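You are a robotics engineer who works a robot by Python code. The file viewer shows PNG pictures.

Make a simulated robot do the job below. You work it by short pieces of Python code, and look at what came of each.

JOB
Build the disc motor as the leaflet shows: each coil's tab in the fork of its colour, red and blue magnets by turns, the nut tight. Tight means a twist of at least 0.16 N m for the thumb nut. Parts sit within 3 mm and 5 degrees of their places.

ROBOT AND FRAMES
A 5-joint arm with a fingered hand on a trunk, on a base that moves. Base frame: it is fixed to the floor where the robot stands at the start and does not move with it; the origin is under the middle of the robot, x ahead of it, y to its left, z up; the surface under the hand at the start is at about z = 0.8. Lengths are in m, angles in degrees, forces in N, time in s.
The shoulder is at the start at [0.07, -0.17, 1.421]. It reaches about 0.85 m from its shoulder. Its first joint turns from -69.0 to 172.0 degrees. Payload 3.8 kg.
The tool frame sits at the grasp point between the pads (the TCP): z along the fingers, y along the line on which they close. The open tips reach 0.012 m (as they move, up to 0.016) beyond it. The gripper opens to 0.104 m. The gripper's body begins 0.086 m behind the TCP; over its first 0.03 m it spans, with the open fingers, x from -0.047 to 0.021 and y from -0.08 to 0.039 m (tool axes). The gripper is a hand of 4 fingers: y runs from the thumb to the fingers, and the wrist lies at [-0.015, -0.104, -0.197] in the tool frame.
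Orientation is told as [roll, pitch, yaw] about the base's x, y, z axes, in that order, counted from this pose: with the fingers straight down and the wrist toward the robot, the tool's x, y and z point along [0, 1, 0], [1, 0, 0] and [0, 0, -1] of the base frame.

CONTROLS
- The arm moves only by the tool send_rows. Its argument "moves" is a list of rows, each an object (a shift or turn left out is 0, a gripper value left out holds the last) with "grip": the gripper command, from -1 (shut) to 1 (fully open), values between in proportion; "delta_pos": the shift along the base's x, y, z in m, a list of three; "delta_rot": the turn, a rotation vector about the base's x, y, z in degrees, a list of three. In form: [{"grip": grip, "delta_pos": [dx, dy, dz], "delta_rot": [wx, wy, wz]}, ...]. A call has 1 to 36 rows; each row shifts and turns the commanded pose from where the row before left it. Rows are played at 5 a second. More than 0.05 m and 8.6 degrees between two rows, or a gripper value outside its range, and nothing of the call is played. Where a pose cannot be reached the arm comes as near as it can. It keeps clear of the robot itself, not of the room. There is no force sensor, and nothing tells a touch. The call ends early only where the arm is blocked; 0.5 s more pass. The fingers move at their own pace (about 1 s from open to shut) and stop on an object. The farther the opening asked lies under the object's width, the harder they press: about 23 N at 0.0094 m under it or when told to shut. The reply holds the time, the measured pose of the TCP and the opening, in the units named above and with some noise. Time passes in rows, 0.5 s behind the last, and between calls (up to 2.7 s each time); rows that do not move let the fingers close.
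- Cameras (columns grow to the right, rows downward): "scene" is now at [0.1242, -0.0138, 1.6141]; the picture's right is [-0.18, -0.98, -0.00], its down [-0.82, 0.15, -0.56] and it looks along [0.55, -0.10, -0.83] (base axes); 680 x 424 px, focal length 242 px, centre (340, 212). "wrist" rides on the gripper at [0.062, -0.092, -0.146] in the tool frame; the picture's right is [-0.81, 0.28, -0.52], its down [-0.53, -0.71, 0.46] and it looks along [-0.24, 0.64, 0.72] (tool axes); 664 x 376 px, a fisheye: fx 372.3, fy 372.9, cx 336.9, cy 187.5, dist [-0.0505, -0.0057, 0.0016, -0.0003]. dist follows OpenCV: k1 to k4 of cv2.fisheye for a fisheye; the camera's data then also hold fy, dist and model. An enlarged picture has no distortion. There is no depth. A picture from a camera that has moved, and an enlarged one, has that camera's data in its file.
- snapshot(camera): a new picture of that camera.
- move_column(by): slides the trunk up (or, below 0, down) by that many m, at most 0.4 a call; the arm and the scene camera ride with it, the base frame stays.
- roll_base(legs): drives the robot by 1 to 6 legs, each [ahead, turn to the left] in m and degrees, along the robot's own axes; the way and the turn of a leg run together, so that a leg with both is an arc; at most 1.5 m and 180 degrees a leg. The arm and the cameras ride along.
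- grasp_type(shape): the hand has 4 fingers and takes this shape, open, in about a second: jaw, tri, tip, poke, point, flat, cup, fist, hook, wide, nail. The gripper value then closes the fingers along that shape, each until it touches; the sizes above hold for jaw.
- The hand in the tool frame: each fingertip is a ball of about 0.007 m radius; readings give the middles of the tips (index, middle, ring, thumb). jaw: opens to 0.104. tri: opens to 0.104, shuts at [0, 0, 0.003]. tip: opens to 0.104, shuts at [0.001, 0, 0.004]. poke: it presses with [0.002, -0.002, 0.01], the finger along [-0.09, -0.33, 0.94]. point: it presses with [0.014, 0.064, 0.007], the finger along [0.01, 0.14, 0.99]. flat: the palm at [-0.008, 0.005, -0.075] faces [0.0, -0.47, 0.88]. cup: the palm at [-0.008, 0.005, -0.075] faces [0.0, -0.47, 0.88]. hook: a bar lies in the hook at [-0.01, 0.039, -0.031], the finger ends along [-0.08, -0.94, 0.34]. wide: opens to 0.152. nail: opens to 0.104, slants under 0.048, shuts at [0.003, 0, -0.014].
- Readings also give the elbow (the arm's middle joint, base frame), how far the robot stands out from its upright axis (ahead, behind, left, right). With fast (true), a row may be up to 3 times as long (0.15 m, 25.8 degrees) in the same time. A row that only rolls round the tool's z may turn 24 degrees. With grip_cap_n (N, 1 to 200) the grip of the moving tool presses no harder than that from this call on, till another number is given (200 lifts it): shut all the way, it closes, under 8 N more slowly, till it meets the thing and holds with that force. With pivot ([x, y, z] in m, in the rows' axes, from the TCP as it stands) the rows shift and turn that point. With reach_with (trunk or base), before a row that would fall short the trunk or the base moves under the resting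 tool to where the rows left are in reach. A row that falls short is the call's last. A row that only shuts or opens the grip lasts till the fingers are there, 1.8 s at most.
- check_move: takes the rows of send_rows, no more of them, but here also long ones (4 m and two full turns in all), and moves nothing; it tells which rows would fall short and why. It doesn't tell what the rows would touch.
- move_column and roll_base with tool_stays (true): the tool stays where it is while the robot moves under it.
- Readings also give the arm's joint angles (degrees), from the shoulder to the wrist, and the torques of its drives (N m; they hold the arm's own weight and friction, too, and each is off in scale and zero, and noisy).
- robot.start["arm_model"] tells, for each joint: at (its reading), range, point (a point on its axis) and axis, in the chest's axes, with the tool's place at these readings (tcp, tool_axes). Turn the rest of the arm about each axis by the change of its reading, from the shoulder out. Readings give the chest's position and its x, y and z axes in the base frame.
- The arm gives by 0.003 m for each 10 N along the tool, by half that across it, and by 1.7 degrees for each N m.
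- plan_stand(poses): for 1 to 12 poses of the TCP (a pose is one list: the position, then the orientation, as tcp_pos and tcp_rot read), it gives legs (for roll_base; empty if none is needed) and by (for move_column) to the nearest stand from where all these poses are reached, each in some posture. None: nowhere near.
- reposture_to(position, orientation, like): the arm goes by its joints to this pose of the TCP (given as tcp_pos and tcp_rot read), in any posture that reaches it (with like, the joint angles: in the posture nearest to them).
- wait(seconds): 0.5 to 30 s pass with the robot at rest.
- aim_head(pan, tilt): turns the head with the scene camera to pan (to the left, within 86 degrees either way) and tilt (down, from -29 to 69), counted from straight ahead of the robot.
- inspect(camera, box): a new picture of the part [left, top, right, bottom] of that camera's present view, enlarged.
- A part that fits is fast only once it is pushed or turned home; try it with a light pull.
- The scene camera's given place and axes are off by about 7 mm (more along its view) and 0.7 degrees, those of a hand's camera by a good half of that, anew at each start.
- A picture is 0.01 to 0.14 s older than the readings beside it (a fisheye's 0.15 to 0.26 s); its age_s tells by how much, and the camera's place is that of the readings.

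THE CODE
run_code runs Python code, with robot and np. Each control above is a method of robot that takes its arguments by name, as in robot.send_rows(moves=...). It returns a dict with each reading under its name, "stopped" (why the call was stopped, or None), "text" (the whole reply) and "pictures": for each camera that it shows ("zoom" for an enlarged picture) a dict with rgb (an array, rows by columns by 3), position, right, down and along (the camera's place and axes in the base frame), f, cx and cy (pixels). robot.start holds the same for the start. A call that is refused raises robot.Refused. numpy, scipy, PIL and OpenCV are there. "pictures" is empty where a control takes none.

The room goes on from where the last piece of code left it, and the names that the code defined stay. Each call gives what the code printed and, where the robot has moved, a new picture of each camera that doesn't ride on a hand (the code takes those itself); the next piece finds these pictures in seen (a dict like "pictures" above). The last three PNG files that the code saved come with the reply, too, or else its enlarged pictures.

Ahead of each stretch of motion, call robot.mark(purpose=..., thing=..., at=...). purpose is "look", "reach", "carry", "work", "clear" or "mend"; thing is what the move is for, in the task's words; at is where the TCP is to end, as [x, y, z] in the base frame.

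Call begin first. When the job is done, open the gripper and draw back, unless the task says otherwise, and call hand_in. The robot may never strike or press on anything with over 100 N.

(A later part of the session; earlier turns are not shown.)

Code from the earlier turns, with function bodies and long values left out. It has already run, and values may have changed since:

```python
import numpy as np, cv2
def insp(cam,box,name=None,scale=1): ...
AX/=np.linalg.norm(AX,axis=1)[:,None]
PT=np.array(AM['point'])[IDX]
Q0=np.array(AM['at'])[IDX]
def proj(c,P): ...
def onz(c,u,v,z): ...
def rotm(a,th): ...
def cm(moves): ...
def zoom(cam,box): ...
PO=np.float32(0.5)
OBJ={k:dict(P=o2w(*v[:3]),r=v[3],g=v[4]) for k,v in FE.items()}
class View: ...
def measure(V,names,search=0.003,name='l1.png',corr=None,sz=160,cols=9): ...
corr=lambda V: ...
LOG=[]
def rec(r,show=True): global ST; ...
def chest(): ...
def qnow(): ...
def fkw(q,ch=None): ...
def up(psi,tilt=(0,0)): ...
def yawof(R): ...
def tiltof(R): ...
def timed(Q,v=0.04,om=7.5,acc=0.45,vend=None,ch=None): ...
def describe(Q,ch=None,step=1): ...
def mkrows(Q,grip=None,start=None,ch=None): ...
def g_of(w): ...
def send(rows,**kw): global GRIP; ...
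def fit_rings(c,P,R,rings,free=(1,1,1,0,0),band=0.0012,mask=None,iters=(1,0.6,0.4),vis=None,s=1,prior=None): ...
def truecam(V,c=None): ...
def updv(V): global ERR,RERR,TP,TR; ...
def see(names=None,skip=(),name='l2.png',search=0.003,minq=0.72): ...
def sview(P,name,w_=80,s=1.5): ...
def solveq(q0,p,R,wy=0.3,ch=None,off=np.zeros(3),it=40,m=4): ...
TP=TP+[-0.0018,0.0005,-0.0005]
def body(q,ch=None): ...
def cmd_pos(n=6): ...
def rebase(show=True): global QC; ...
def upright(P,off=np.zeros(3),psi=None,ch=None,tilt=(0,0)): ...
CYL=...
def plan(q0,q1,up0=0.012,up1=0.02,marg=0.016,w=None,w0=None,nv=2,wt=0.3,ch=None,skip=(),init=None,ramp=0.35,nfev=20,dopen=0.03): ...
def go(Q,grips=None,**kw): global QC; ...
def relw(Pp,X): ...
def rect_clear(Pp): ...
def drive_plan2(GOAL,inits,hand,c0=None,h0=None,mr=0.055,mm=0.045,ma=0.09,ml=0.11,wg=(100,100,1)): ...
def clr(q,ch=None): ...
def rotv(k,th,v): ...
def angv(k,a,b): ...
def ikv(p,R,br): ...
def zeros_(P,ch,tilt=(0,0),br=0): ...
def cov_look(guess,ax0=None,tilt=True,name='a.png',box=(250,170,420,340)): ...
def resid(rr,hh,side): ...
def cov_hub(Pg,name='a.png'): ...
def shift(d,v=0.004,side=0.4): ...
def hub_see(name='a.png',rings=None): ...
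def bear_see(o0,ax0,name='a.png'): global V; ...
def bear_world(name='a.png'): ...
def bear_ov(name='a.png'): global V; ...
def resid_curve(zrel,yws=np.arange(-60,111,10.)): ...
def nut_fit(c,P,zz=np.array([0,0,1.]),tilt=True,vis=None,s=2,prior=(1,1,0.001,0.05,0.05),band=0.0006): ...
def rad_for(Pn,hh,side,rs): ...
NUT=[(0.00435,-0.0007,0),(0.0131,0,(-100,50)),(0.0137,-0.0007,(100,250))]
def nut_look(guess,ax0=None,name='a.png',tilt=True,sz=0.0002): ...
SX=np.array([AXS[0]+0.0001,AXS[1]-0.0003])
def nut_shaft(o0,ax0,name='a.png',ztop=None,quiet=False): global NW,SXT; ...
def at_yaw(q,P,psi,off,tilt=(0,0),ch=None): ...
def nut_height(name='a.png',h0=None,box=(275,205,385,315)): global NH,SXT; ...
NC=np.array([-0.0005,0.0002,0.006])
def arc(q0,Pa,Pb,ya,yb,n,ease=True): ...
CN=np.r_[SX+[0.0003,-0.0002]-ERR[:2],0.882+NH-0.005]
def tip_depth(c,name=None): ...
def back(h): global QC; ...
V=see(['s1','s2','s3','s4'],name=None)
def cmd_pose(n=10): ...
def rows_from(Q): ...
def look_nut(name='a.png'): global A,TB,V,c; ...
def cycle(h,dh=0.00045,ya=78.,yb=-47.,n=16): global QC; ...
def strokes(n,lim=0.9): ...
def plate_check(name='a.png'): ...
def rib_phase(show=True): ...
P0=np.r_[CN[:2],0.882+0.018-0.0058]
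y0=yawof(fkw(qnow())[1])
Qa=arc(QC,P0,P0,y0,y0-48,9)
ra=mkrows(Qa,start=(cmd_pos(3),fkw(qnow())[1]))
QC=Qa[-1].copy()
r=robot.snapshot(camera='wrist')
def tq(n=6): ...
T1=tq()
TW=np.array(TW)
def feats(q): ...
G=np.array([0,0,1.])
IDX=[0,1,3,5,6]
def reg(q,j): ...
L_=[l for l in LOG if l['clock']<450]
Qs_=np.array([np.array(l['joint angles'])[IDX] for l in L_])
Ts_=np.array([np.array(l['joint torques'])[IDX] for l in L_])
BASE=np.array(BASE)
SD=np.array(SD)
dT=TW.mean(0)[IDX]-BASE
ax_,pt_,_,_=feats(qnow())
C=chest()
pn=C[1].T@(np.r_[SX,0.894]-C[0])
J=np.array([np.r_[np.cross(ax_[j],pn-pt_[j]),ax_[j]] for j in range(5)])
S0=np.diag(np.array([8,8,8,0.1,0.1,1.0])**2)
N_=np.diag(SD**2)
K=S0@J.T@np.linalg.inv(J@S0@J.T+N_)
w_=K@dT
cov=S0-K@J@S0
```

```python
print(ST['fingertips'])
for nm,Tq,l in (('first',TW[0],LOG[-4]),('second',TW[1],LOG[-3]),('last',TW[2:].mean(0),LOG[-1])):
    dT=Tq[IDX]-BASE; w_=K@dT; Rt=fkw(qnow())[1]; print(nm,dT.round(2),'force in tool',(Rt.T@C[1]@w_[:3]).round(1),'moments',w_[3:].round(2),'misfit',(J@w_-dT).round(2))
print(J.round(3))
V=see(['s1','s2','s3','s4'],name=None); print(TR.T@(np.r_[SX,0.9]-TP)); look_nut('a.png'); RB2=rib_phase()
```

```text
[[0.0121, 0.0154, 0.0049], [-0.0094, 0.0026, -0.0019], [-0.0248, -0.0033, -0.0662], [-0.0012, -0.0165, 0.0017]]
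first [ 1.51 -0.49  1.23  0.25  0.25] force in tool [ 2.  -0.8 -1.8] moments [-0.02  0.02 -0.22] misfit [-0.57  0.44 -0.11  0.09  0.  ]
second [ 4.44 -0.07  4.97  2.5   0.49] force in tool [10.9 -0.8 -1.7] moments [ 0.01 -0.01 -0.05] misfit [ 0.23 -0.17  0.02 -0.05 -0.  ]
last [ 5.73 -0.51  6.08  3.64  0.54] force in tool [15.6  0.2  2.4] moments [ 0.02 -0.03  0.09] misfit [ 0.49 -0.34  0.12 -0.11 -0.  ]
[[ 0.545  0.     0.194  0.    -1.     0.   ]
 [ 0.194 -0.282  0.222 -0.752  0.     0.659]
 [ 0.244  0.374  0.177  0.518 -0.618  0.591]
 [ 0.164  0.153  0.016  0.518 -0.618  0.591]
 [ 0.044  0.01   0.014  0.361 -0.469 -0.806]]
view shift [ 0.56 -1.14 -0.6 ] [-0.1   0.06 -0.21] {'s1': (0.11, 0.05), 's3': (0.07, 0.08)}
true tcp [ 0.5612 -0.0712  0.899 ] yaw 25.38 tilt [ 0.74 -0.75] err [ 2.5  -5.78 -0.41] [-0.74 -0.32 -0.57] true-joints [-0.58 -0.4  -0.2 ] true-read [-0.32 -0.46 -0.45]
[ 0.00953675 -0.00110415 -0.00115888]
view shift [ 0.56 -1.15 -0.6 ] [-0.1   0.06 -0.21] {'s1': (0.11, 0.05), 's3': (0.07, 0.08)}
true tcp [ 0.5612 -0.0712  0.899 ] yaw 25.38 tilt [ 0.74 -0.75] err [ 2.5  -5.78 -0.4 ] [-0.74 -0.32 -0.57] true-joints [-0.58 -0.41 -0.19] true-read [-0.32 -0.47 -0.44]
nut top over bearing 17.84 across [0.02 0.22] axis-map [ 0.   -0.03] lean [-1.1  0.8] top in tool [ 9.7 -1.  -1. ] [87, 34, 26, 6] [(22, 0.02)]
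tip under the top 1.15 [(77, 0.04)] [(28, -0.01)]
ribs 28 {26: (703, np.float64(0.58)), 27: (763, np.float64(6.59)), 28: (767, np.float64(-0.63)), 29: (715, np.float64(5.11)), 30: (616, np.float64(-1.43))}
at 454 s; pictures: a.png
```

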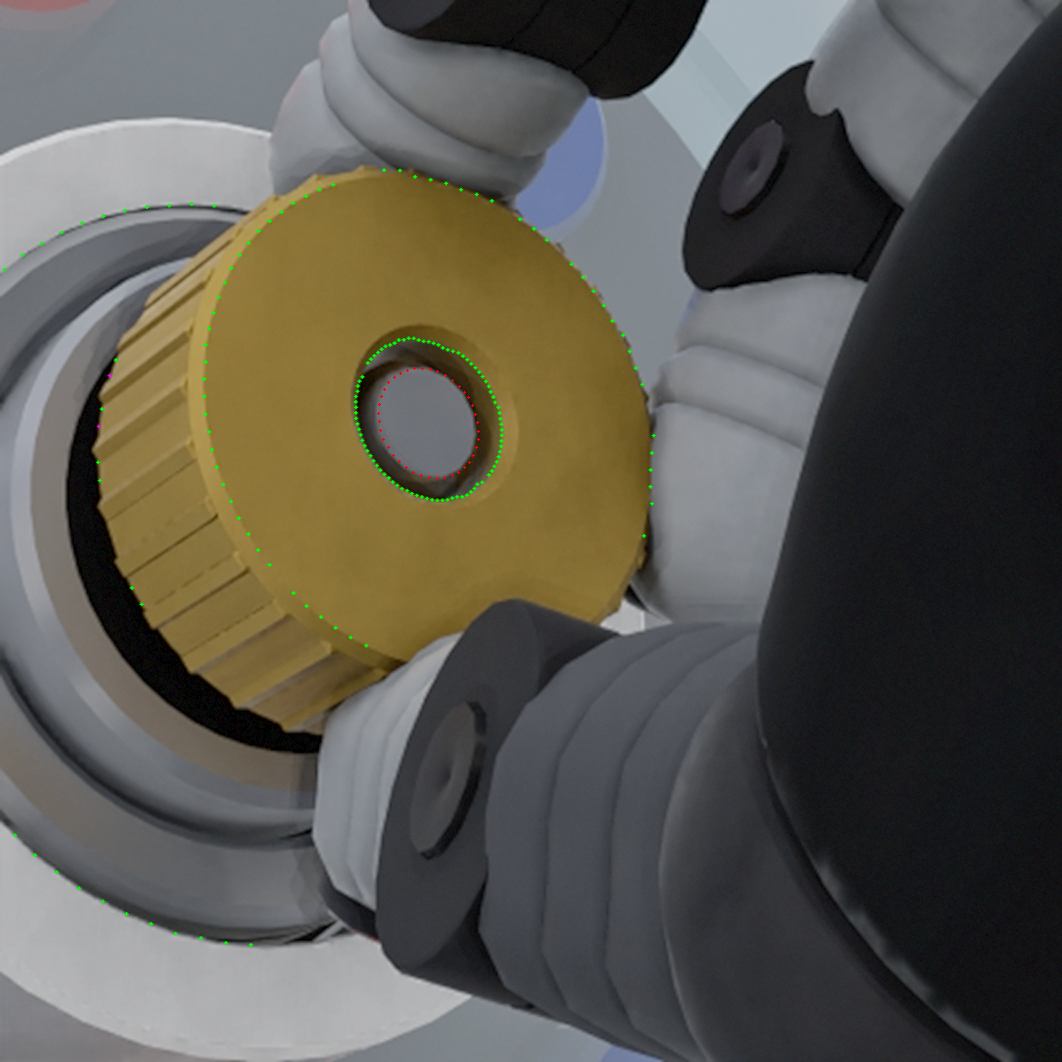

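```python
def rib2(show=True):
    uv0=proj(truecam(V),TP+TR@SXT)[0]; z=zoom('wrist',(uv0[0]-48,uv0[1]-48,uv0[0]+48,uv0[1]+48)); c=truecam(V,z)
    Pt,_,_=fit_rings(c,TP+TR@SXT,np.eye(3),NUT[:2],(1,1,0,0,0),band=0.0005); v=c['position']-Pt; a0=np.degrees(np.arctan2(v[1],v[0])); I=z['rgb'].astype(np.float32); Y=np.clip(((I[...,0]+I[...,1])/2-I[...,2])/(I.mean(2)+8),0,0.5); res=[]
    from scipy.ndimage import gaussian_filter1d as gf
    for nm,rng,h in (('far top',(95,250),-0.0009),('near foot',(-60,50),-0.0111)):
        Aa=np.radians(a0+np.arange(*rng,0.25)); S=[]
        for r__ in np.arange(0.0132,0.0149,0.0001):
            uv=proj(c,Pt+np.stack([r__*np.cos(Aa),r__*np.sin(Aa),h+0*Aa],1))-PO; S.append(cv2.remap(Y,uv[None,:,0].astype(np.float32),uv[None,:,1].astype(np.float32),cv2.INTER_LINEAR)[0])
        S=np.mean(S,0); E=np.clip(S-gf(S,25),-0.06,0.06)*np.hanning(len(S))**0.5; zc=(E*np.exp(28j*Aa)).sum(); res.append((nm,round(float(np.degrees(np.angle(zc))/28),2),round(float(abs(zc)),1)))
    if show: print(res)
    return res
print('gripped, off centre'); rib2()
robot.mark(purpose='mend',thing='thumb nut',at=fkw(QC)[0].tolist()); send([{'grip':g_of(0.040)}]); print(ST['joint torques'])
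look_nut('a.png'); rib2(); _=rib_phase()
```

```text
gripped, off centre
[('far top', -1.65, 2.3), ('near foot', -2.23, 4.5)]
t 455.4 stop None tcp [0.5569, -0.0641, 0.9007] [-0.2, 0.8, 26.0] w 0.0396 q [-40.9, 51.5, 0.0, 105.7, 0.0, -51.6, 90.1] chest [0.0424, -0.2129, 1.4389] base [0.0399, -0.2143, 76.7]
[0.29, 7.84, -0.78, 2.63, 0.11, 0.06, -0.05]
view shift [ 0.56  1.32 -0.28] [0.06 0.   0.  ] {'s1': (0.03, 0.06), 's3': (0.04, 0.08)}
true tcp [ 0.5559 -0.0635  0.8997] yaw 26.02 tilt [0.67 0.08] err [-0.97  0.39  0.18] [0.16 0.03 0.04] true-joints [-0.74  0.91 -0.34] true-read [-1.    0.6  -1.04]
nut top over bearing 17.70 across [0.02 0.16] axis-map [-0.05 -0.24] lean [-1.2 -0.3] top in tool [ 0.3   0.34 -0.04] [87, 33, 27, 12] [(38, 0.0)]
tip under the top 1.16 [(76, 0.03)] [(28, 0.0)]
[('far top', -2.54, 3.8), ('near foot', -2.37, 4.2)]
ribs 27 {25: (766, np.float64(-5.67)), 26: (859, np.float64(0.73)), 27: (894, np.float64(-6.65)), 28: (861, np.float64(-0.6)), 29: (764, np.float64(5.09))}
at 455 s; pictures: scene, a.png
```

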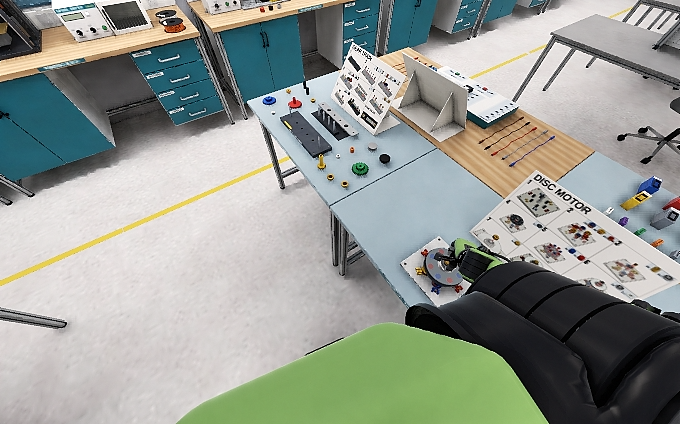

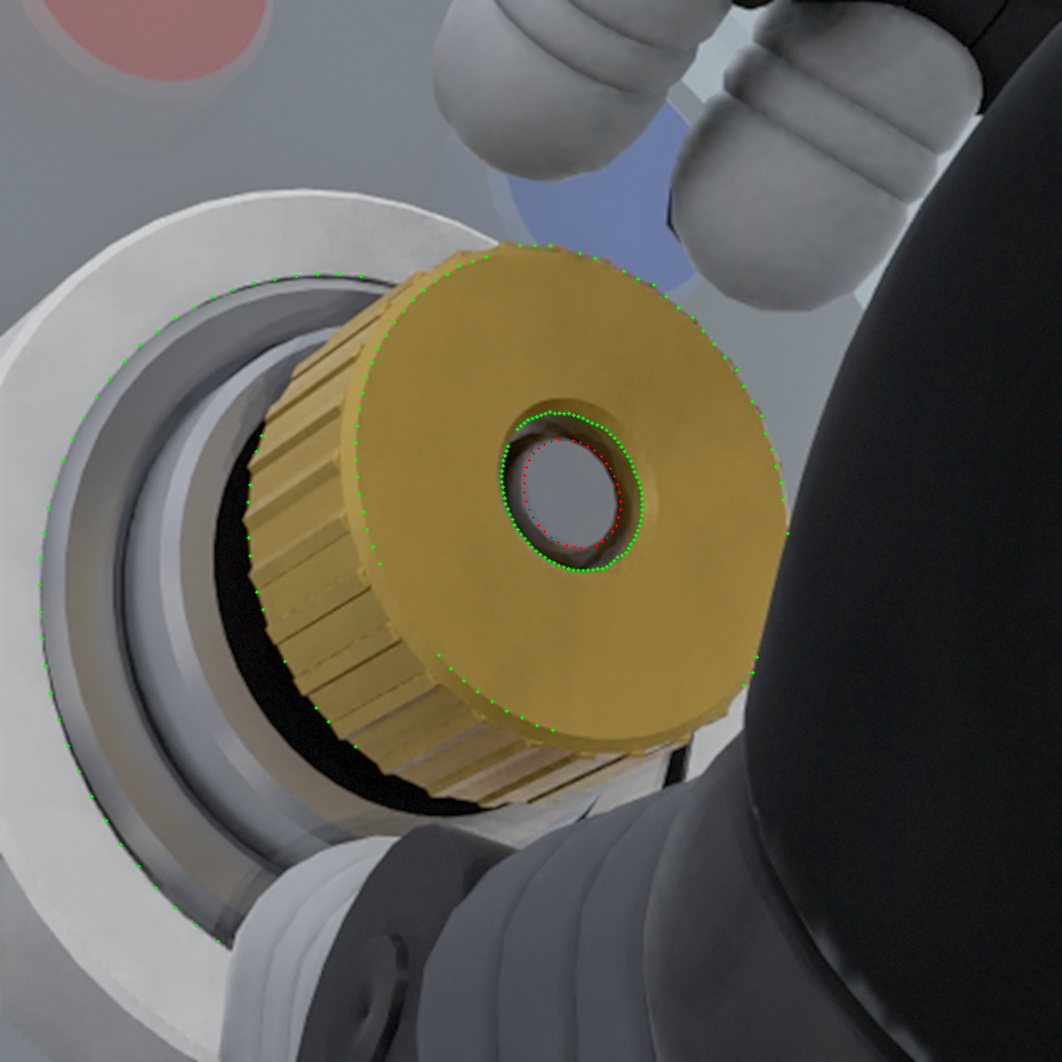

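```python
def wrench(l=None):
    l=l or ST; q=np.array(l['joint angles'])[IDX]; base=[]
    for j in range(5):
        Af=np.array([reg(q_,j) for q_ in Qs_]); w_=np.linalg.lstsq(Af,Ts_[:,j],rcond=1e-6)[0]; base.append(reg(q,j)@w_)
    ax_,pt_,_,_=feats(q); C=chest(); pn=C[1].T@(np.r_[SX,0.894]-C[0]); J=np.array([np.r_[np.cross(ax_[j],pn-pt_[j]),ax_[j]] for j in range(5)])
    K=S0@J.T@np.linalg.inv(J@S0@J.T+N_); dT=np.array(l['joint torques'])[IDX]-np.array(base); w_=K@dT; print('extra',dT.round(2),'force in tool',(fkw(q)[1].T@C[1]@w_[:3]).round(1),'twist %.2f'%w_[5]); return w_
wrench()
robot.mark(purpose='work',thing='thumb nut',at=[float(SX[0]),float(SX[1]),0.900])
y0=yawof(fkw(qnow())[1]); st=(cmd_pos(3),fkw(qnow())[1]); P0=st[0]+st[1]@NC; Q=[]; q=QC.copy()
for s_ in np.linspace(0,1,6): q,r_=at_yaw(q,P0,y0-33*s_,NC+[-0.0025*s_,0,0]); Q.append(q)
Q=np.array(Q); rows=[{'grip':-1}]+[{'delta_pos':[0,0,0]}]*6+mkrows(Q,start=st); t=cm(rows); assert t.startswith('every'),t
send(rows,grip_cap_n=200); QC=Q[-1].copy(); print(ST['joint torques'],ST['fingertips'],yawof(fkw(qnow())[1]),y0-33); wrench()
look_nut('a.png'); rib2(); _=rib_phase()
```

```text
extra [-0.58  0.39 -0.04  0.01  0.01] force in tool [-0.3 -0.3 -0.6] twist -0.01
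t 459.0 stop None tcp [0.5566, -0.0603, 0.8996] [0.0, 0.2, -6.6] w 0.0167 q [-28.5, 41.6, 0.0, 105.1, 0.0, -78.9, 103.3] chest [0.0421, -0.2129, 1.4389] base [0.0399, -0.2143, 76.7]
[3.84, 9.84, -0.7, 3.09, 0.11, -0.6, 0.22] [[0.0089, 0.0121, 0.0029], [-0.0095, 0.0166, 0.0041], [-0.0254, -0.0041, -0.0659], [-0.007, -0.0184, 0.0017]] -6.6711151383853755 -6.9024955997216715
extra [ 1.75  2.28 -0.24 -0.48  0.28] force in tool [ 0.1  3.7 -4.4] twist -0.28
view shift [-0.66  0.45  0.14] [-0.76  0.42  1.46] {'s1': (0.22, 0.06), 's3': (0.19, 0.09)}
true tcp [ 0.556  -0.0588  0.901 ] yaw -5.14 tilt [ 0.42 -0.7 ] err [-1.2   2.29  0.81] [-0.65  0.44  1.77] true-joints [-0.49  2.41  1.32] true-read [-0.62  1.46  1.44]
nut top over bearing 18.00 across [0.25 0.29] axis-map [0.7  0.08] lean [-0.9  2.4] top in tool [-3.67  1.41  1.07] [88, 19, 19, 0] [(40, 0.01)]
tip under the top 1.08 [(82, 0.06)] [(28, 0.0)]
[('far top', -2.13, 1.3), ('near foot', -1.66, 4.3)]
ribs 29 {27: (1541, np.float64(-5.35)), 28: (1662, np.float64(-0.67)), 29: (1706, np.float64(3.69)), 30: (1665, np.float64(-4.24)), 31: (1543, np.float64(-0.05))}
at 459 s; pictures: scene, a.png
```

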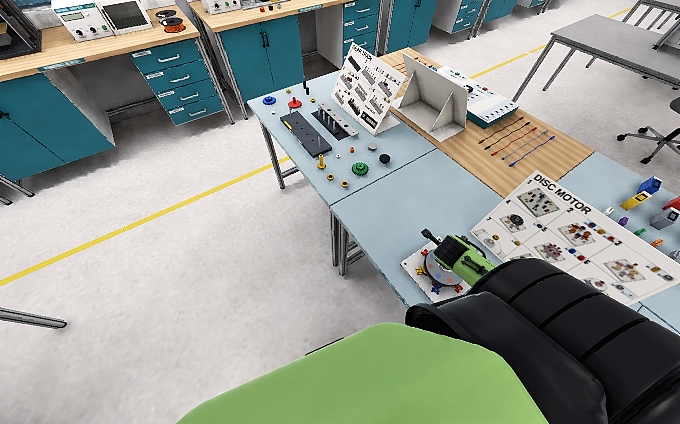

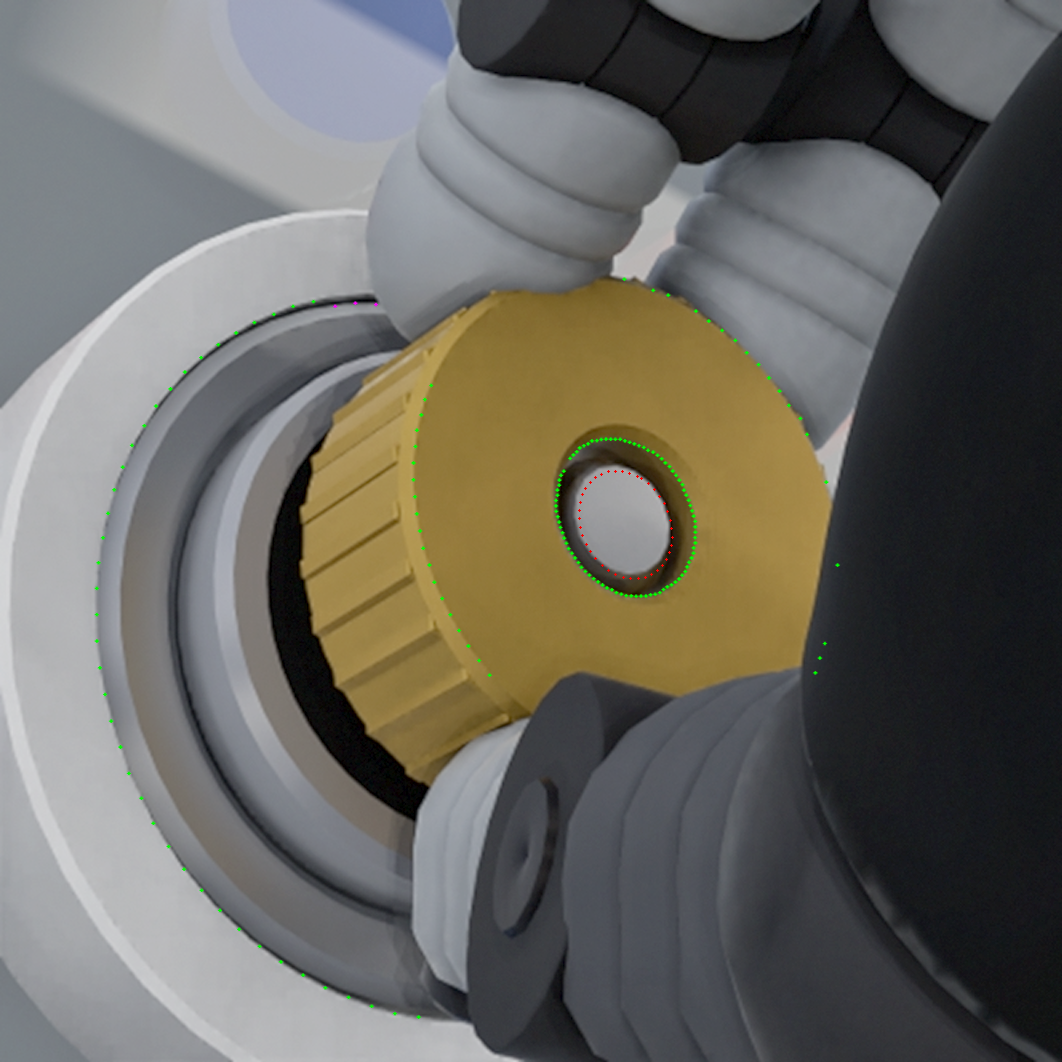

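```python
def plate_check(name='a.png',search=0.009):
    VS=View('scene'); measure(VS,['s1','s2','s3','s4'],search,name,corr); c=corr(VS); A_=[];B_=[]
    for k,v in VS.obs.items():
        uv=proj(VS.base,v[0])[0]; P=onz(c,uv[0],uv[1],v[0][2]); print(k,((P-OBJ[k]['P'])*1e3).round(1),round(v[1]*1e3,1),round(v[2],2))
        if v[2]>0.85 and abs(v[1]-0.0025)<0.0004: A_.append(complex(*OBJ[k]['P'][:2])); B_.append(complex(*P[:2]))
    if len(A_)>1: A_=np.array(A_); B_=np.array(B_); r_=((B_-B_.mean())*np.conj(A_-A_.mean())).sum(); r_/=abs(r_); s_=complex(*SX); d=B_.mean()+r_*(s_-A_.mean())-s_; print('plate turned %.2f deg, shaft moved (%.1f, %.1f) mm'%(np.degrees(np.angle(r_)),d.real*1e3,d.imag*1e3))
plate_check('c.png')
Vw=View('wrist'); measure(Vw,['s1','s2','s3','s4'],0.009,None,corr); cw=corr(Vw)
for k,v in Vw.obs.items(): uv=proj(Vw.base,v[0])[0]; print('wrist',k,((onz(cw,uv[0],uv[1],v[0][2])-OBJ[k]['P'])*1e3).round(1),round(v[1]*1e3,1),round(v[2],2))
robot.mark(purpose='clear',thing='thumb nut',at=(fkw(QC)[0]+[0,0,0.03]).tolist()); send([{'grip':g_of(0.046)}]); wrench()
plate_check('b.png'); look_nut('a.png'); rib2(); _=rib_phase()
```

```text
s1 [-0.6 -1.2  0. ] 2.4 1.0
s2 [-1.5 -9.   0. ] 2.6 0.69
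s3 [-0.5 -1.1  0. ] 2.4 1.0
s4 [-2.7  4.2  0. ] 2.1 0.64
plate turned -0.04 deg, shaft moved (-0.6, -1.2) mm
wrist s1 [ 3.6 -2.   0. ] 2.5 1.0
wrist s2 [-8.7 -5.9  0. ] 2.4 0.62
t 461.3 stop None tcp [0.5562, -0.0606, 0.9013] [0.0, 0.1, -6.9] w 0.0454 q [-28.3, 41.5, 0.0, 105.2, 0.0, -79.4, 103.3] chest [0.0425, -0.2134, 1.4388] base [0.0399, -0.2143, 76.7]
extra [ 0.48 -0.38  0.23 -0.09 -0.04] force in tool [-0.3 -0.9 -0.9] twist 0.01
s1 [-0.7 -1.   0. ] 2.4 1.0
s2 [7.7 4.3 0. ] 2.3 0.69
s3 [-0.5 -0.9  0. ] 2.4 1.0
s4 [6.2 1.9 0. ] 2.3 0.78
plate turned -0.04 deg, shaft moved (-0.7, -1.0) mm
view shift [ 0.75  0.5  -2.1 ] [ 0.02  0.04 -0.04] {'s1': (0.07, 0.06), 's3': (0.07, 0.09)}
true tcp [ 0.5569 -0.0595  0.901 ] yaw -6.91 tilt [0.15 0.04] err [-0.47  1.93  1.  ] [0.03 0.08 0.  ] true-joints [0.61 1.67 0.84] true-read [ 0.75  1.12 -0.27]
nut top over bearing 17.75 across [0.15 0.16] axis-map [ 0.29 -0.34] lean [-1.2  0.7] top in tool [-3.72  0.04  1.27] [88, 36, 18, 5] [(32, 0.01)]
tip under the top 1.14 [(83, 0.04)] [(28, 0.0)]
[('far top', -1.24, 2.5), ('near foot', -2.14, 4.3)]
ribs 29 {27: (1566, np.float64(-5.29)), 28: (1675, np.float64(-0.63)), 29: (1706, np.float64(3.7)), 30: (1655, np.float64(-4.27)), 31: (1530, np.float64(-0.12))}
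at 461 s; pictures: scene, c.png, b.png, a.png
```

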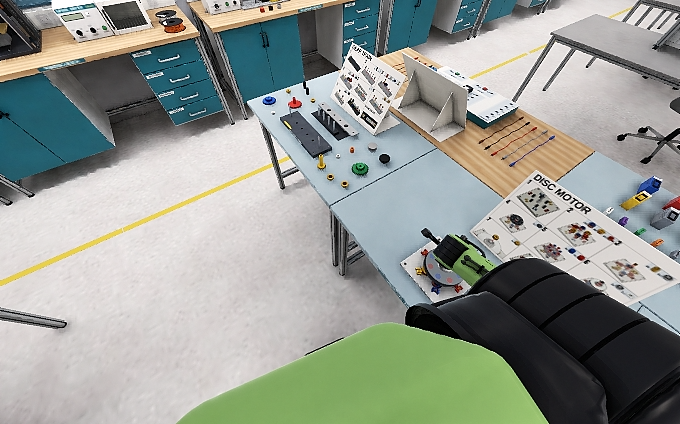

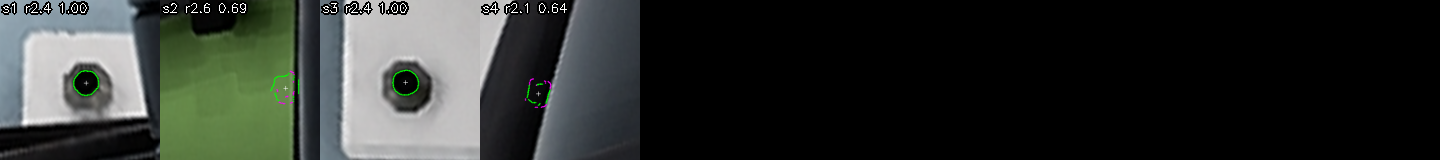

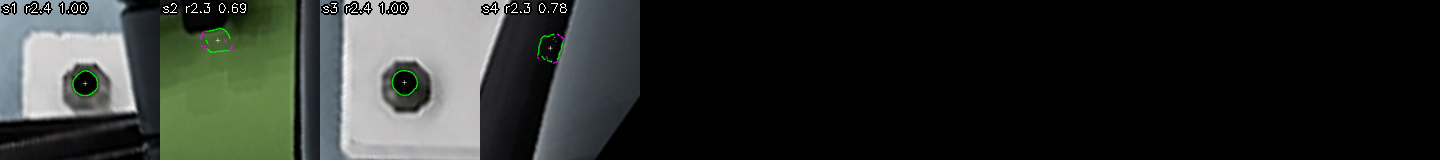

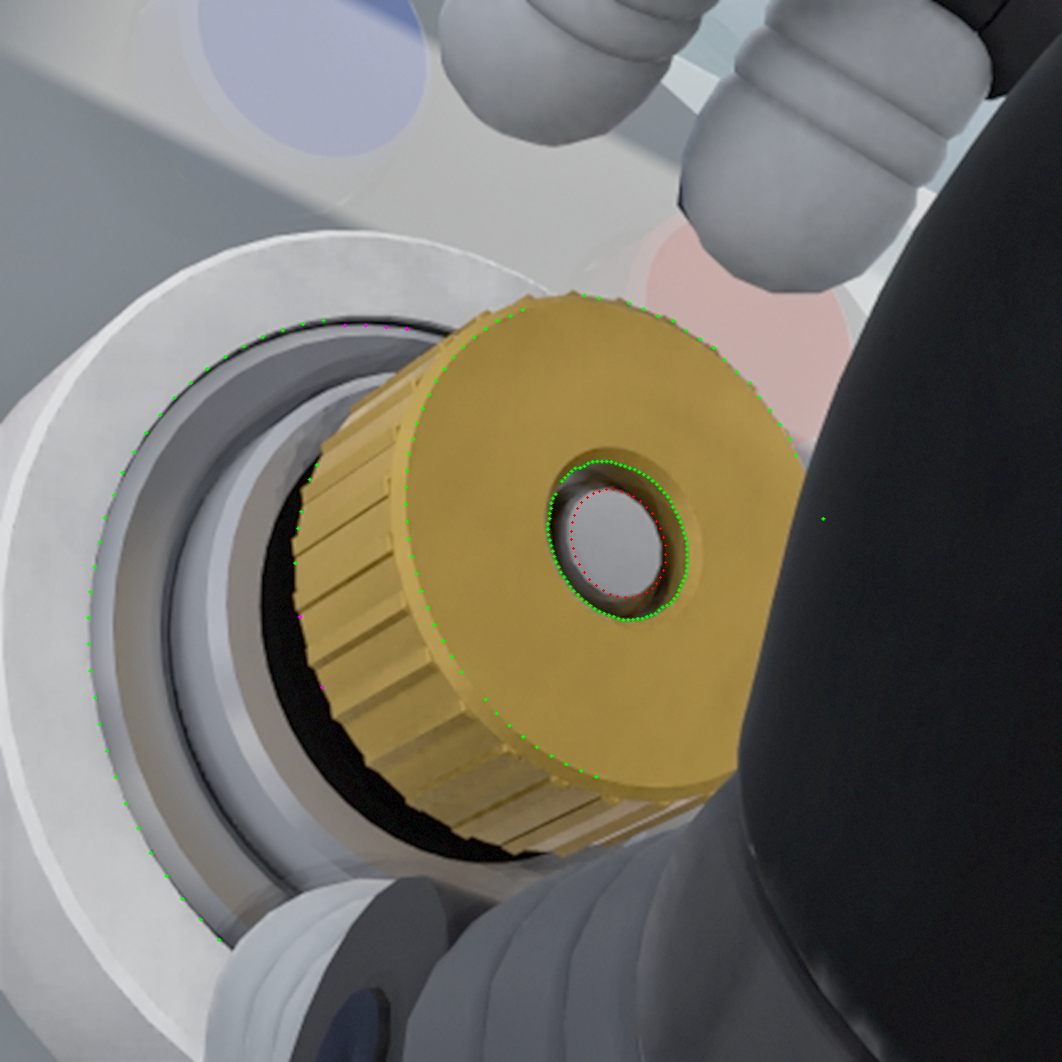

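```python
import inspect as _i
rebase()
CYL['nut']=[SX[0],SX[1],0.015,0.9005]
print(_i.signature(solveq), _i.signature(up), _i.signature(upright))
p0,R0=fkw(QC); print(p0, yawof(R0), tiltof(R0))
qc_=np.array([-31,42,129,-67,60.]); p1,R1=fkw(qc_); print(p1,yawof(R1),tiltof(R1))
for dz in (0.02,0.04,0.06,0.08):
    q,e=solveq(QC,p0+[0,0,dz],R0,wy=0.2); print(dz,q.round(1),e,yawof(fkw(q)[1]),tiltof(fkw(q)[1]))
print(robot.start['arm_model'])
```

```text
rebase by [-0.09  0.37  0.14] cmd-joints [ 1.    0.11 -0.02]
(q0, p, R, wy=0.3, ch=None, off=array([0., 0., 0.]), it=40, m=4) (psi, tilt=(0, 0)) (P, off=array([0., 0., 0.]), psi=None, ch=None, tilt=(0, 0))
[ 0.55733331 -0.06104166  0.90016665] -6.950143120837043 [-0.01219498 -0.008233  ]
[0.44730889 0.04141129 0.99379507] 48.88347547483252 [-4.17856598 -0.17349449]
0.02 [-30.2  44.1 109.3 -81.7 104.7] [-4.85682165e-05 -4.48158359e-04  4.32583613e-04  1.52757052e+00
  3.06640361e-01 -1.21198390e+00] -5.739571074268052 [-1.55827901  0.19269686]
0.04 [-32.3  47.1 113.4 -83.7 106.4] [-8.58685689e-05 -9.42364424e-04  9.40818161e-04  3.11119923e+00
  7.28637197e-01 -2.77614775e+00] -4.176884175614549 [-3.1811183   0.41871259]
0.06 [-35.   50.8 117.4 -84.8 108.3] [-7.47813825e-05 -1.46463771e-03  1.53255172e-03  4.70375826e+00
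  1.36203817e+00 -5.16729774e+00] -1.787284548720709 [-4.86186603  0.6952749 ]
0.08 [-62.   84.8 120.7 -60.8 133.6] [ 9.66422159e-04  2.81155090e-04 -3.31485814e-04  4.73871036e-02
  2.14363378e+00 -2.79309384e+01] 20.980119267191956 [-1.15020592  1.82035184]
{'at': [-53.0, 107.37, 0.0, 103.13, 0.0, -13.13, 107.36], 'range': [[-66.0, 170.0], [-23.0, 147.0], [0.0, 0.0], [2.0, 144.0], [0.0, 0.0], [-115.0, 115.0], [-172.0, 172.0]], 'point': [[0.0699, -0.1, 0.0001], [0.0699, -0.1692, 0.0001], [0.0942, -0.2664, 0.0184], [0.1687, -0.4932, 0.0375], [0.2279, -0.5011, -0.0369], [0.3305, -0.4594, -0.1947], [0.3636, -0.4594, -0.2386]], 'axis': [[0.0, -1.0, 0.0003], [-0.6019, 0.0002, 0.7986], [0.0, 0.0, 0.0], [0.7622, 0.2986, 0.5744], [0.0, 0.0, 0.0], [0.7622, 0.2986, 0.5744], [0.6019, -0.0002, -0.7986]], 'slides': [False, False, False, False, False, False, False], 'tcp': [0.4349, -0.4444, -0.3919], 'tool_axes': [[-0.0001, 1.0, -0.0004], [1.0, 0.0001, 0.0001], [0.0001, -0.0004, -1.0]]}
at 461 s; pictures: scene
```

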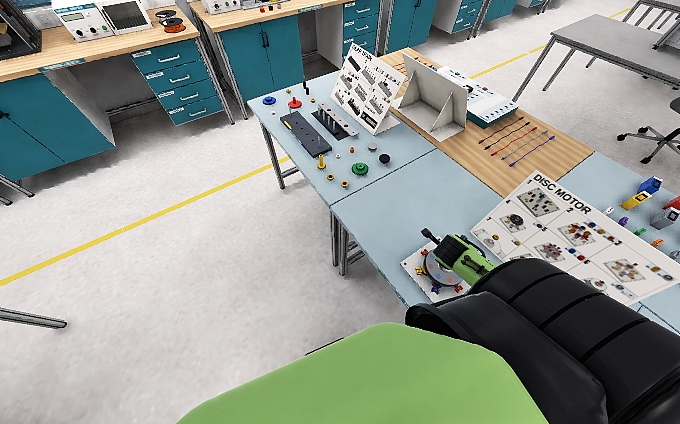

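```python
import traceback
try:
    Qp=plan(QC,qc_,up0=0.025,up1=0.0,marg=0.008,w=0.045,w0=0.045)
    print(type(Qp), np.shape(Qp))
    Qt=timed(Qp); describe(Qt)
except Exception: traceback.print_exc()
for q in Qt: print(clr(q))
print(cm(mkrows(Qt)))
```

```text
costs [np.float64(0.085), np.float64(0.085), np.float64(0.085)]
clear mm [-15   1  14  32  53  68  79  87  95 103 113 124 133 138] min inner 10.1 max tilt 4.1 body [0.235 0.155 0.058]
<class 'numpy.ndarray'> (160, 5)
0 [ 0.557 -0.061  0.9  ] yaw -7.0 [-0. -0.] [-28.  42. 105. -79. 103.]
1 [ 0.557 -0.058  0.91 ] yaw -6.2 [-0.6  0.2] [-29.  43. 107. -80. 104.]
2 [ 0.553 -0.04   0.928] yaw -1.5 [-1.1  1. ] [-29.  44. 111. -81. 101.]
3 [ 0.545 -0.014  0.943] yaw 5.7 [-1.2  1.9] [-27.  44. 113. -79.  95.]
4 [0.533 0.007 0.955] yaw 13.0 [-1.5  2.2] [-27.  44. 115. -77.  89.]
5 [0.517 0.018 0.962] yaw 20.3 [-1.5  1.6] [-27.  44. 118. -76.  83.]
6 [0.496 0.02  0.967] yaw 27.6 [-1.1  0.5] [-28.  43. 121. -74.  77.]
7 [0.477 0.023 0.973] yaw 34.9 [-1.3 -0.1] [-30.  42. 124. -72.  71.]
8 [0.461 0.031 0.983] yaw 42.1 [-2.4 -0.1] [-30.  42. 127. -70.  65.]
9 [0.451 0.038 0.991] yaw 47.0 [-3.6 -0.2] [-31.  42. 128. -68.  61.]
10 [0.447 0.041 0.994] yaw 48.9 [-4.2 -0.2] [-31.  42. 129. -67.  60.]
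{'leaf': (0.235, 16), 'app': (0.51, 7), 'leaf2': (0.786, 7)}
{'leaf': (0.241, 16), 'app': (0.509, 7), 'leaf2': (0.784, 7)}
{'leaf': (0.256, 17), 'app': (0.511, 7), 'leaf2': (0.784, 7)}
{'leaf': (0.27, 17), 'app': (0.515, 7), 'leaf2': (0.786, 7)}
{'leaf': (0.284, 18), 'app': (0.518, 7), 'leaf2': (0.788, 7)}
{'leaf': (0.301, 18), 'app': (0.516, 7), 'leaf2': (0.788, 7)}
{'leaf': (0.319, 18), 'app': (0.511, 7), 'leaf2': (0.785, 7)}
{'leaf': (0.339, 18), 'app': (0.506, 7), 'leaf2': (0.783, 7)}
{'leaf': (0.359, 18), 'app': (0.504, 7), 'leaf2': (0.781, 7)}
{'leaf': (0.373, 18), 'app': (0.502, 7), 'leaf2': (0.78, 7)}
{'leaf': (0.379, 18), 'app': (0.502, 7), 'leaf2': (0.78, 7)}
every row is in reach
at 461 s; pictures: scene
```

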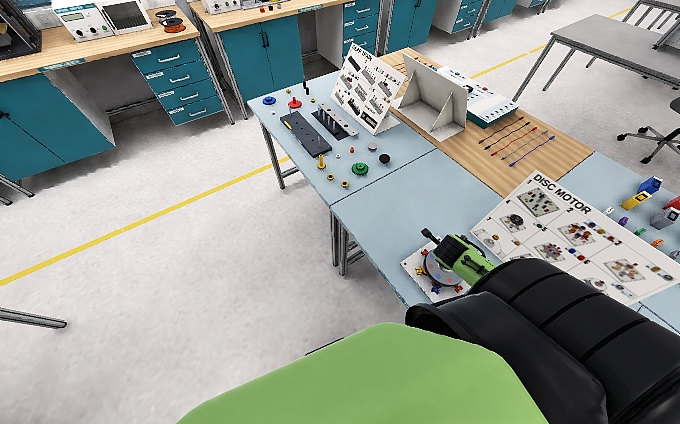

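```python
qa,_=solveq(QC,p0+[0,0,0.022],R0,wy=0.2); qb,_=solveq(QC,p0+[0,0,0.05],R0,wy=0.2)
s=np.linspace(0,1,20)[:,None]; A=QC*(1-s)+qa*s
s=np.linspace(0,1,120)[1:,None]; B=(1-s)**2*qa+2*s*(1-s)*qb+s**2*qc_
Qt=timed(np.vstack([A,B]),v=0.03); describe(Qt)
t=cm(mkrows(Qt)); print(t)
P=np.array([fkw(q)[0] for q in Qt])
assert t.startswith('every') and all(np.linalg.norm(p[:2]-p0[:2])<0.003 or p[2]>0.925 for p in P)
robot.mark(purpose='clear',thing='thumb nut',at=[float(x) for x in p1.round(3)])
go(Qt,grips=[(0.03,0.104)])
```

```text
0 [ 0.557 -0.061  0.9  ] yaw -7.0 [-0. -0.] [-28.  42. 105. -79. 103.]
1 [ 0.558 -0.061  0.907] yaw -6.5 [-0.6  0.1] [-29.  42. 107. -80. 104.]
2 [ 0.557 -0.061  0.926] yaw -5.2 [-2.   0.2] [-31.  45. 110. -82. 105.]
3 [ 0.545 -0.048  0.939] yaw 1.5 [-1.7  0. ] [-32.  46. 114. -81. 101.]
4 [ 0.53  -0.035  0.947] yaw 8.4 [-0.9 -0.2] [-32.  46. 117. -80.  96.]
5 [ 0.516 -0.021  0.953] yaw 15.3 [-0.4 -0.2] [-32.  46. 119. -78.  90.]
6 [ 0.501 -0.008  0.96 ] yaw 22.3 [-0.2 -0.1] [-32.  45. 122. -76.  84.]
7 [0.487 0.005 0.968] yaw 29.2 [-0.5  0.1] [-32.  44. 124. -74.  78.]
8 [0.473 0.018 0.976] yaw 36.1 [-1.3  0.2] [-32.  44. 125. -71.  72.]
9 [0.459 0.03  0.985] yaw 42.7 [-2.6  0.1] [-31.  43. 127. -69.  66.]
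10 [0.451 0.038 0.991] yaw 47.2 [-3.7 -0.1] [-31.  42. 129. -68.  62.]
11 [0.447 0.041 0.994] yaw 48.9 [-4.2 -0.2] [-31.  42. 129. -67.  60.]
every row is in reach
t 463.7 stop None tcp [0.4477, 0.0413, 0.9948] [-0.5, -4.3, 49.2] w 0.0974 q [-31.6, 42.7, 0.0, 129.2, 0.0, -66.5, 60.8] chest [0.0424, -0.2134, 1.4389] base [0.0399, -0.2143, 76.7]
q-qc [-0.6  0.7  0.2  0.5  0.8]
rebase by [-0.01 -0.09 -0.07] cmd-joints [-0.1   1.32 -0.75]
at 468 s; pictures: scene
```

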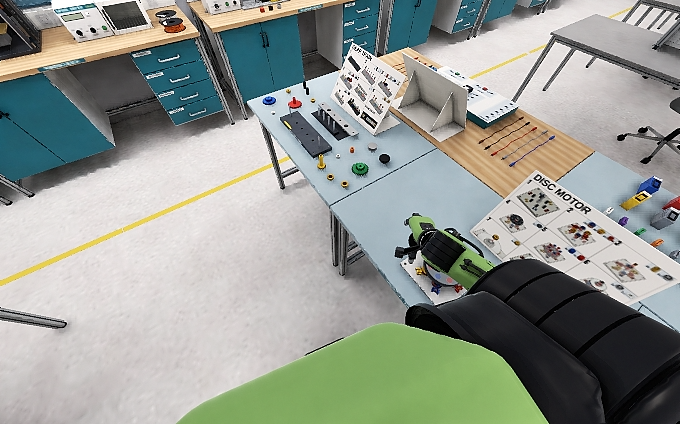

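```python
from PIL import Image
sview(np.r_[SX,0.85],'a.png',w_=110)
r=robot.snapshot(camera='wrist'); Image.fromarray(r['pictures']['wrist']['rgb']).save('b.png')
insp('scene',[465,165,680,310],'c.png',1.5)
```

```text
at 472 s; pictures: a.png, b.png, c.png
```

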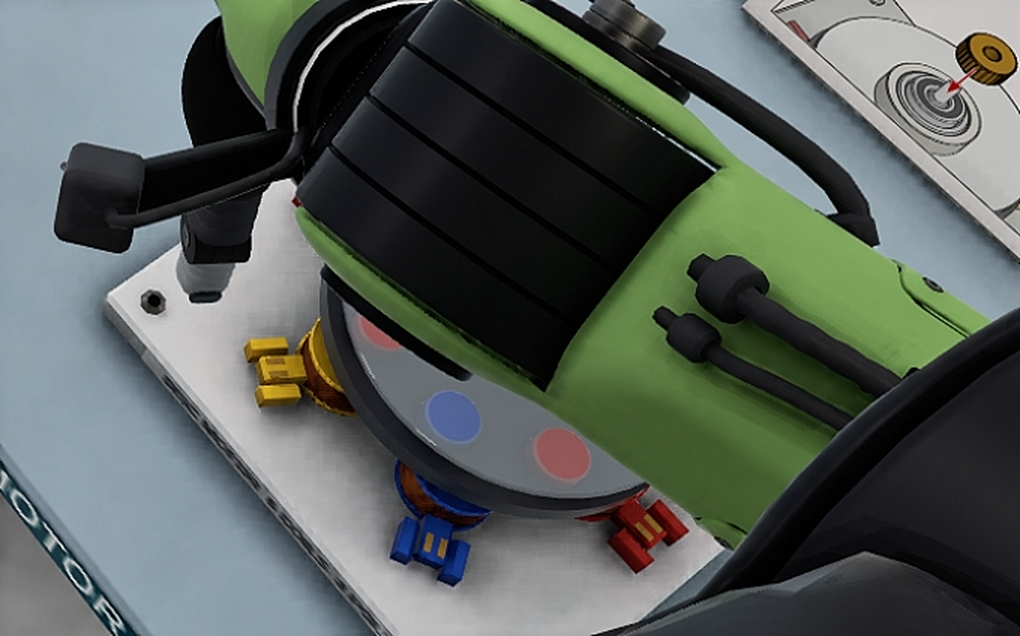

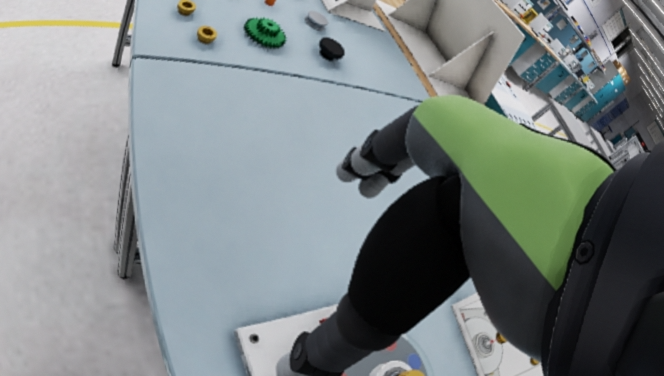

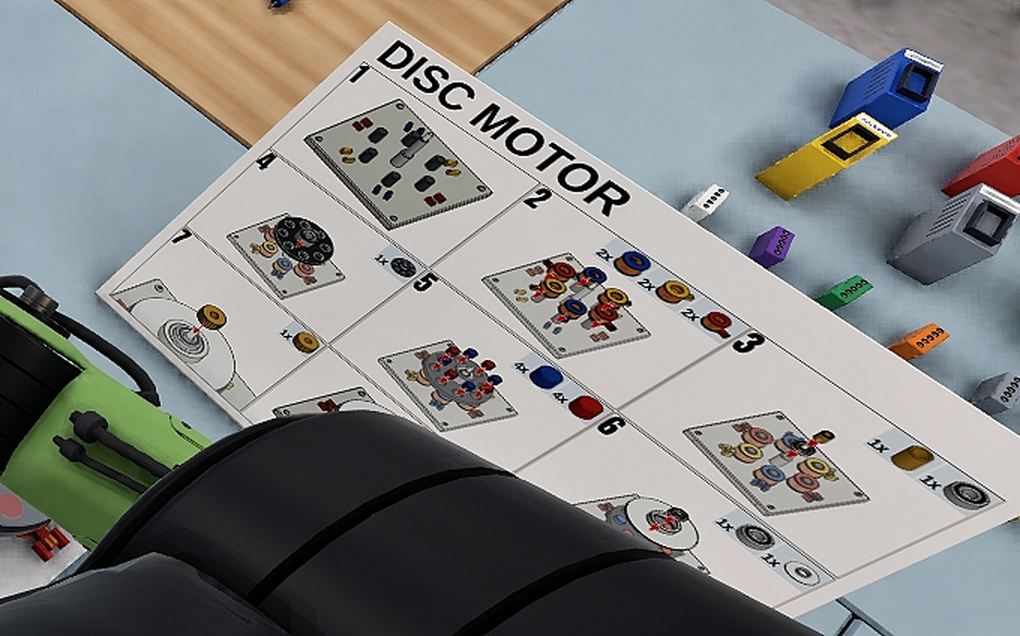

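```python
insp('wrist',[330,300,464,376],'a.png',1.5)
print(ST['fingertips'], ST['gripper_width'])
P_,r__=body(QC,None)
d=np.hypot(np.maximum(np.linalg.norm(P_[:,:2]-SX,axis=1)-0.069,0),np.maximum(P_[:,2]-0.865,0))-r__
print('clear of disc',d.min().round(3),'of nut',(np.linalg.norm(P_-np.r_[SX,0.9],axis=1)-r__).min().round(3))
```

```text
[[0.0093, 0.0591, 0.0029], [-0.0092, 0.0587, 0.0039], [-0.025, -0.0065, -0.0561], [0.0005, -0.059, 0.0004]] 0.0974
clear of disc 0.2 of nut 0.198
at 474 s; pictures: a.png
```

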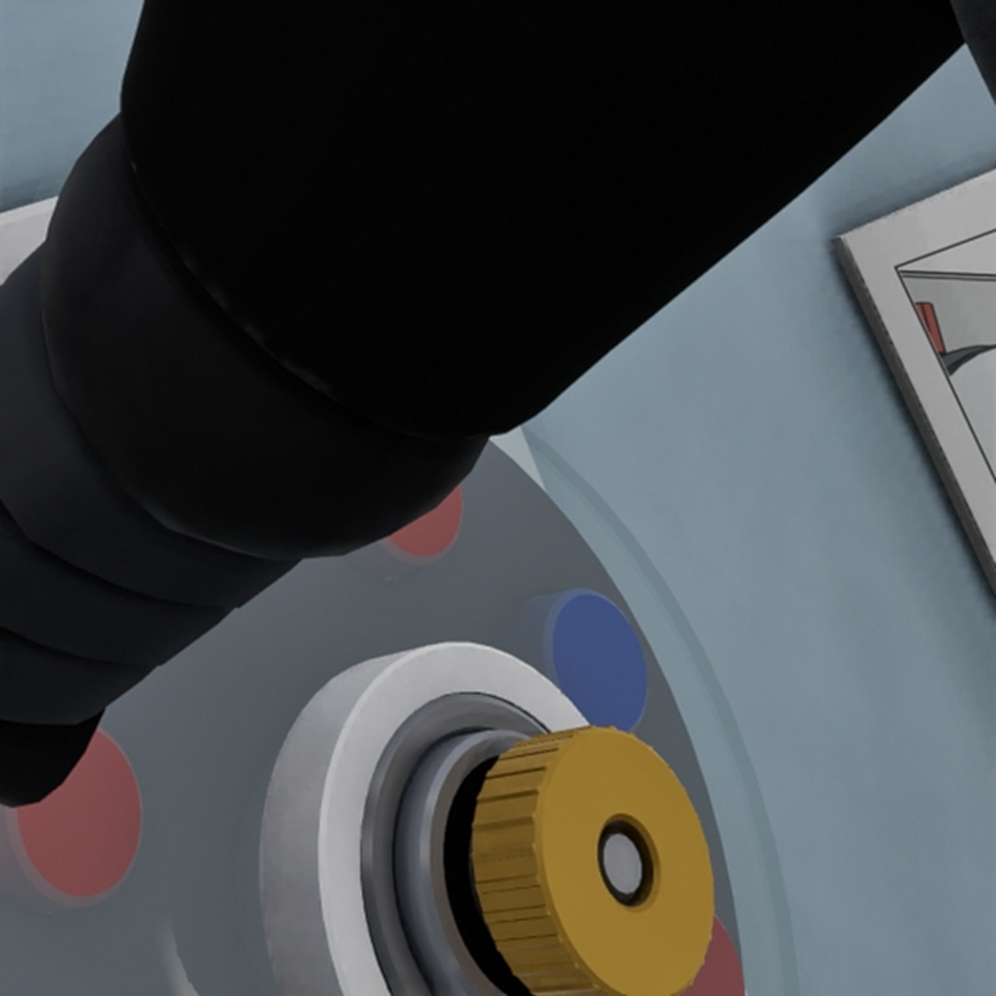

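Request:
hand_in()

```text
Handed in.
```

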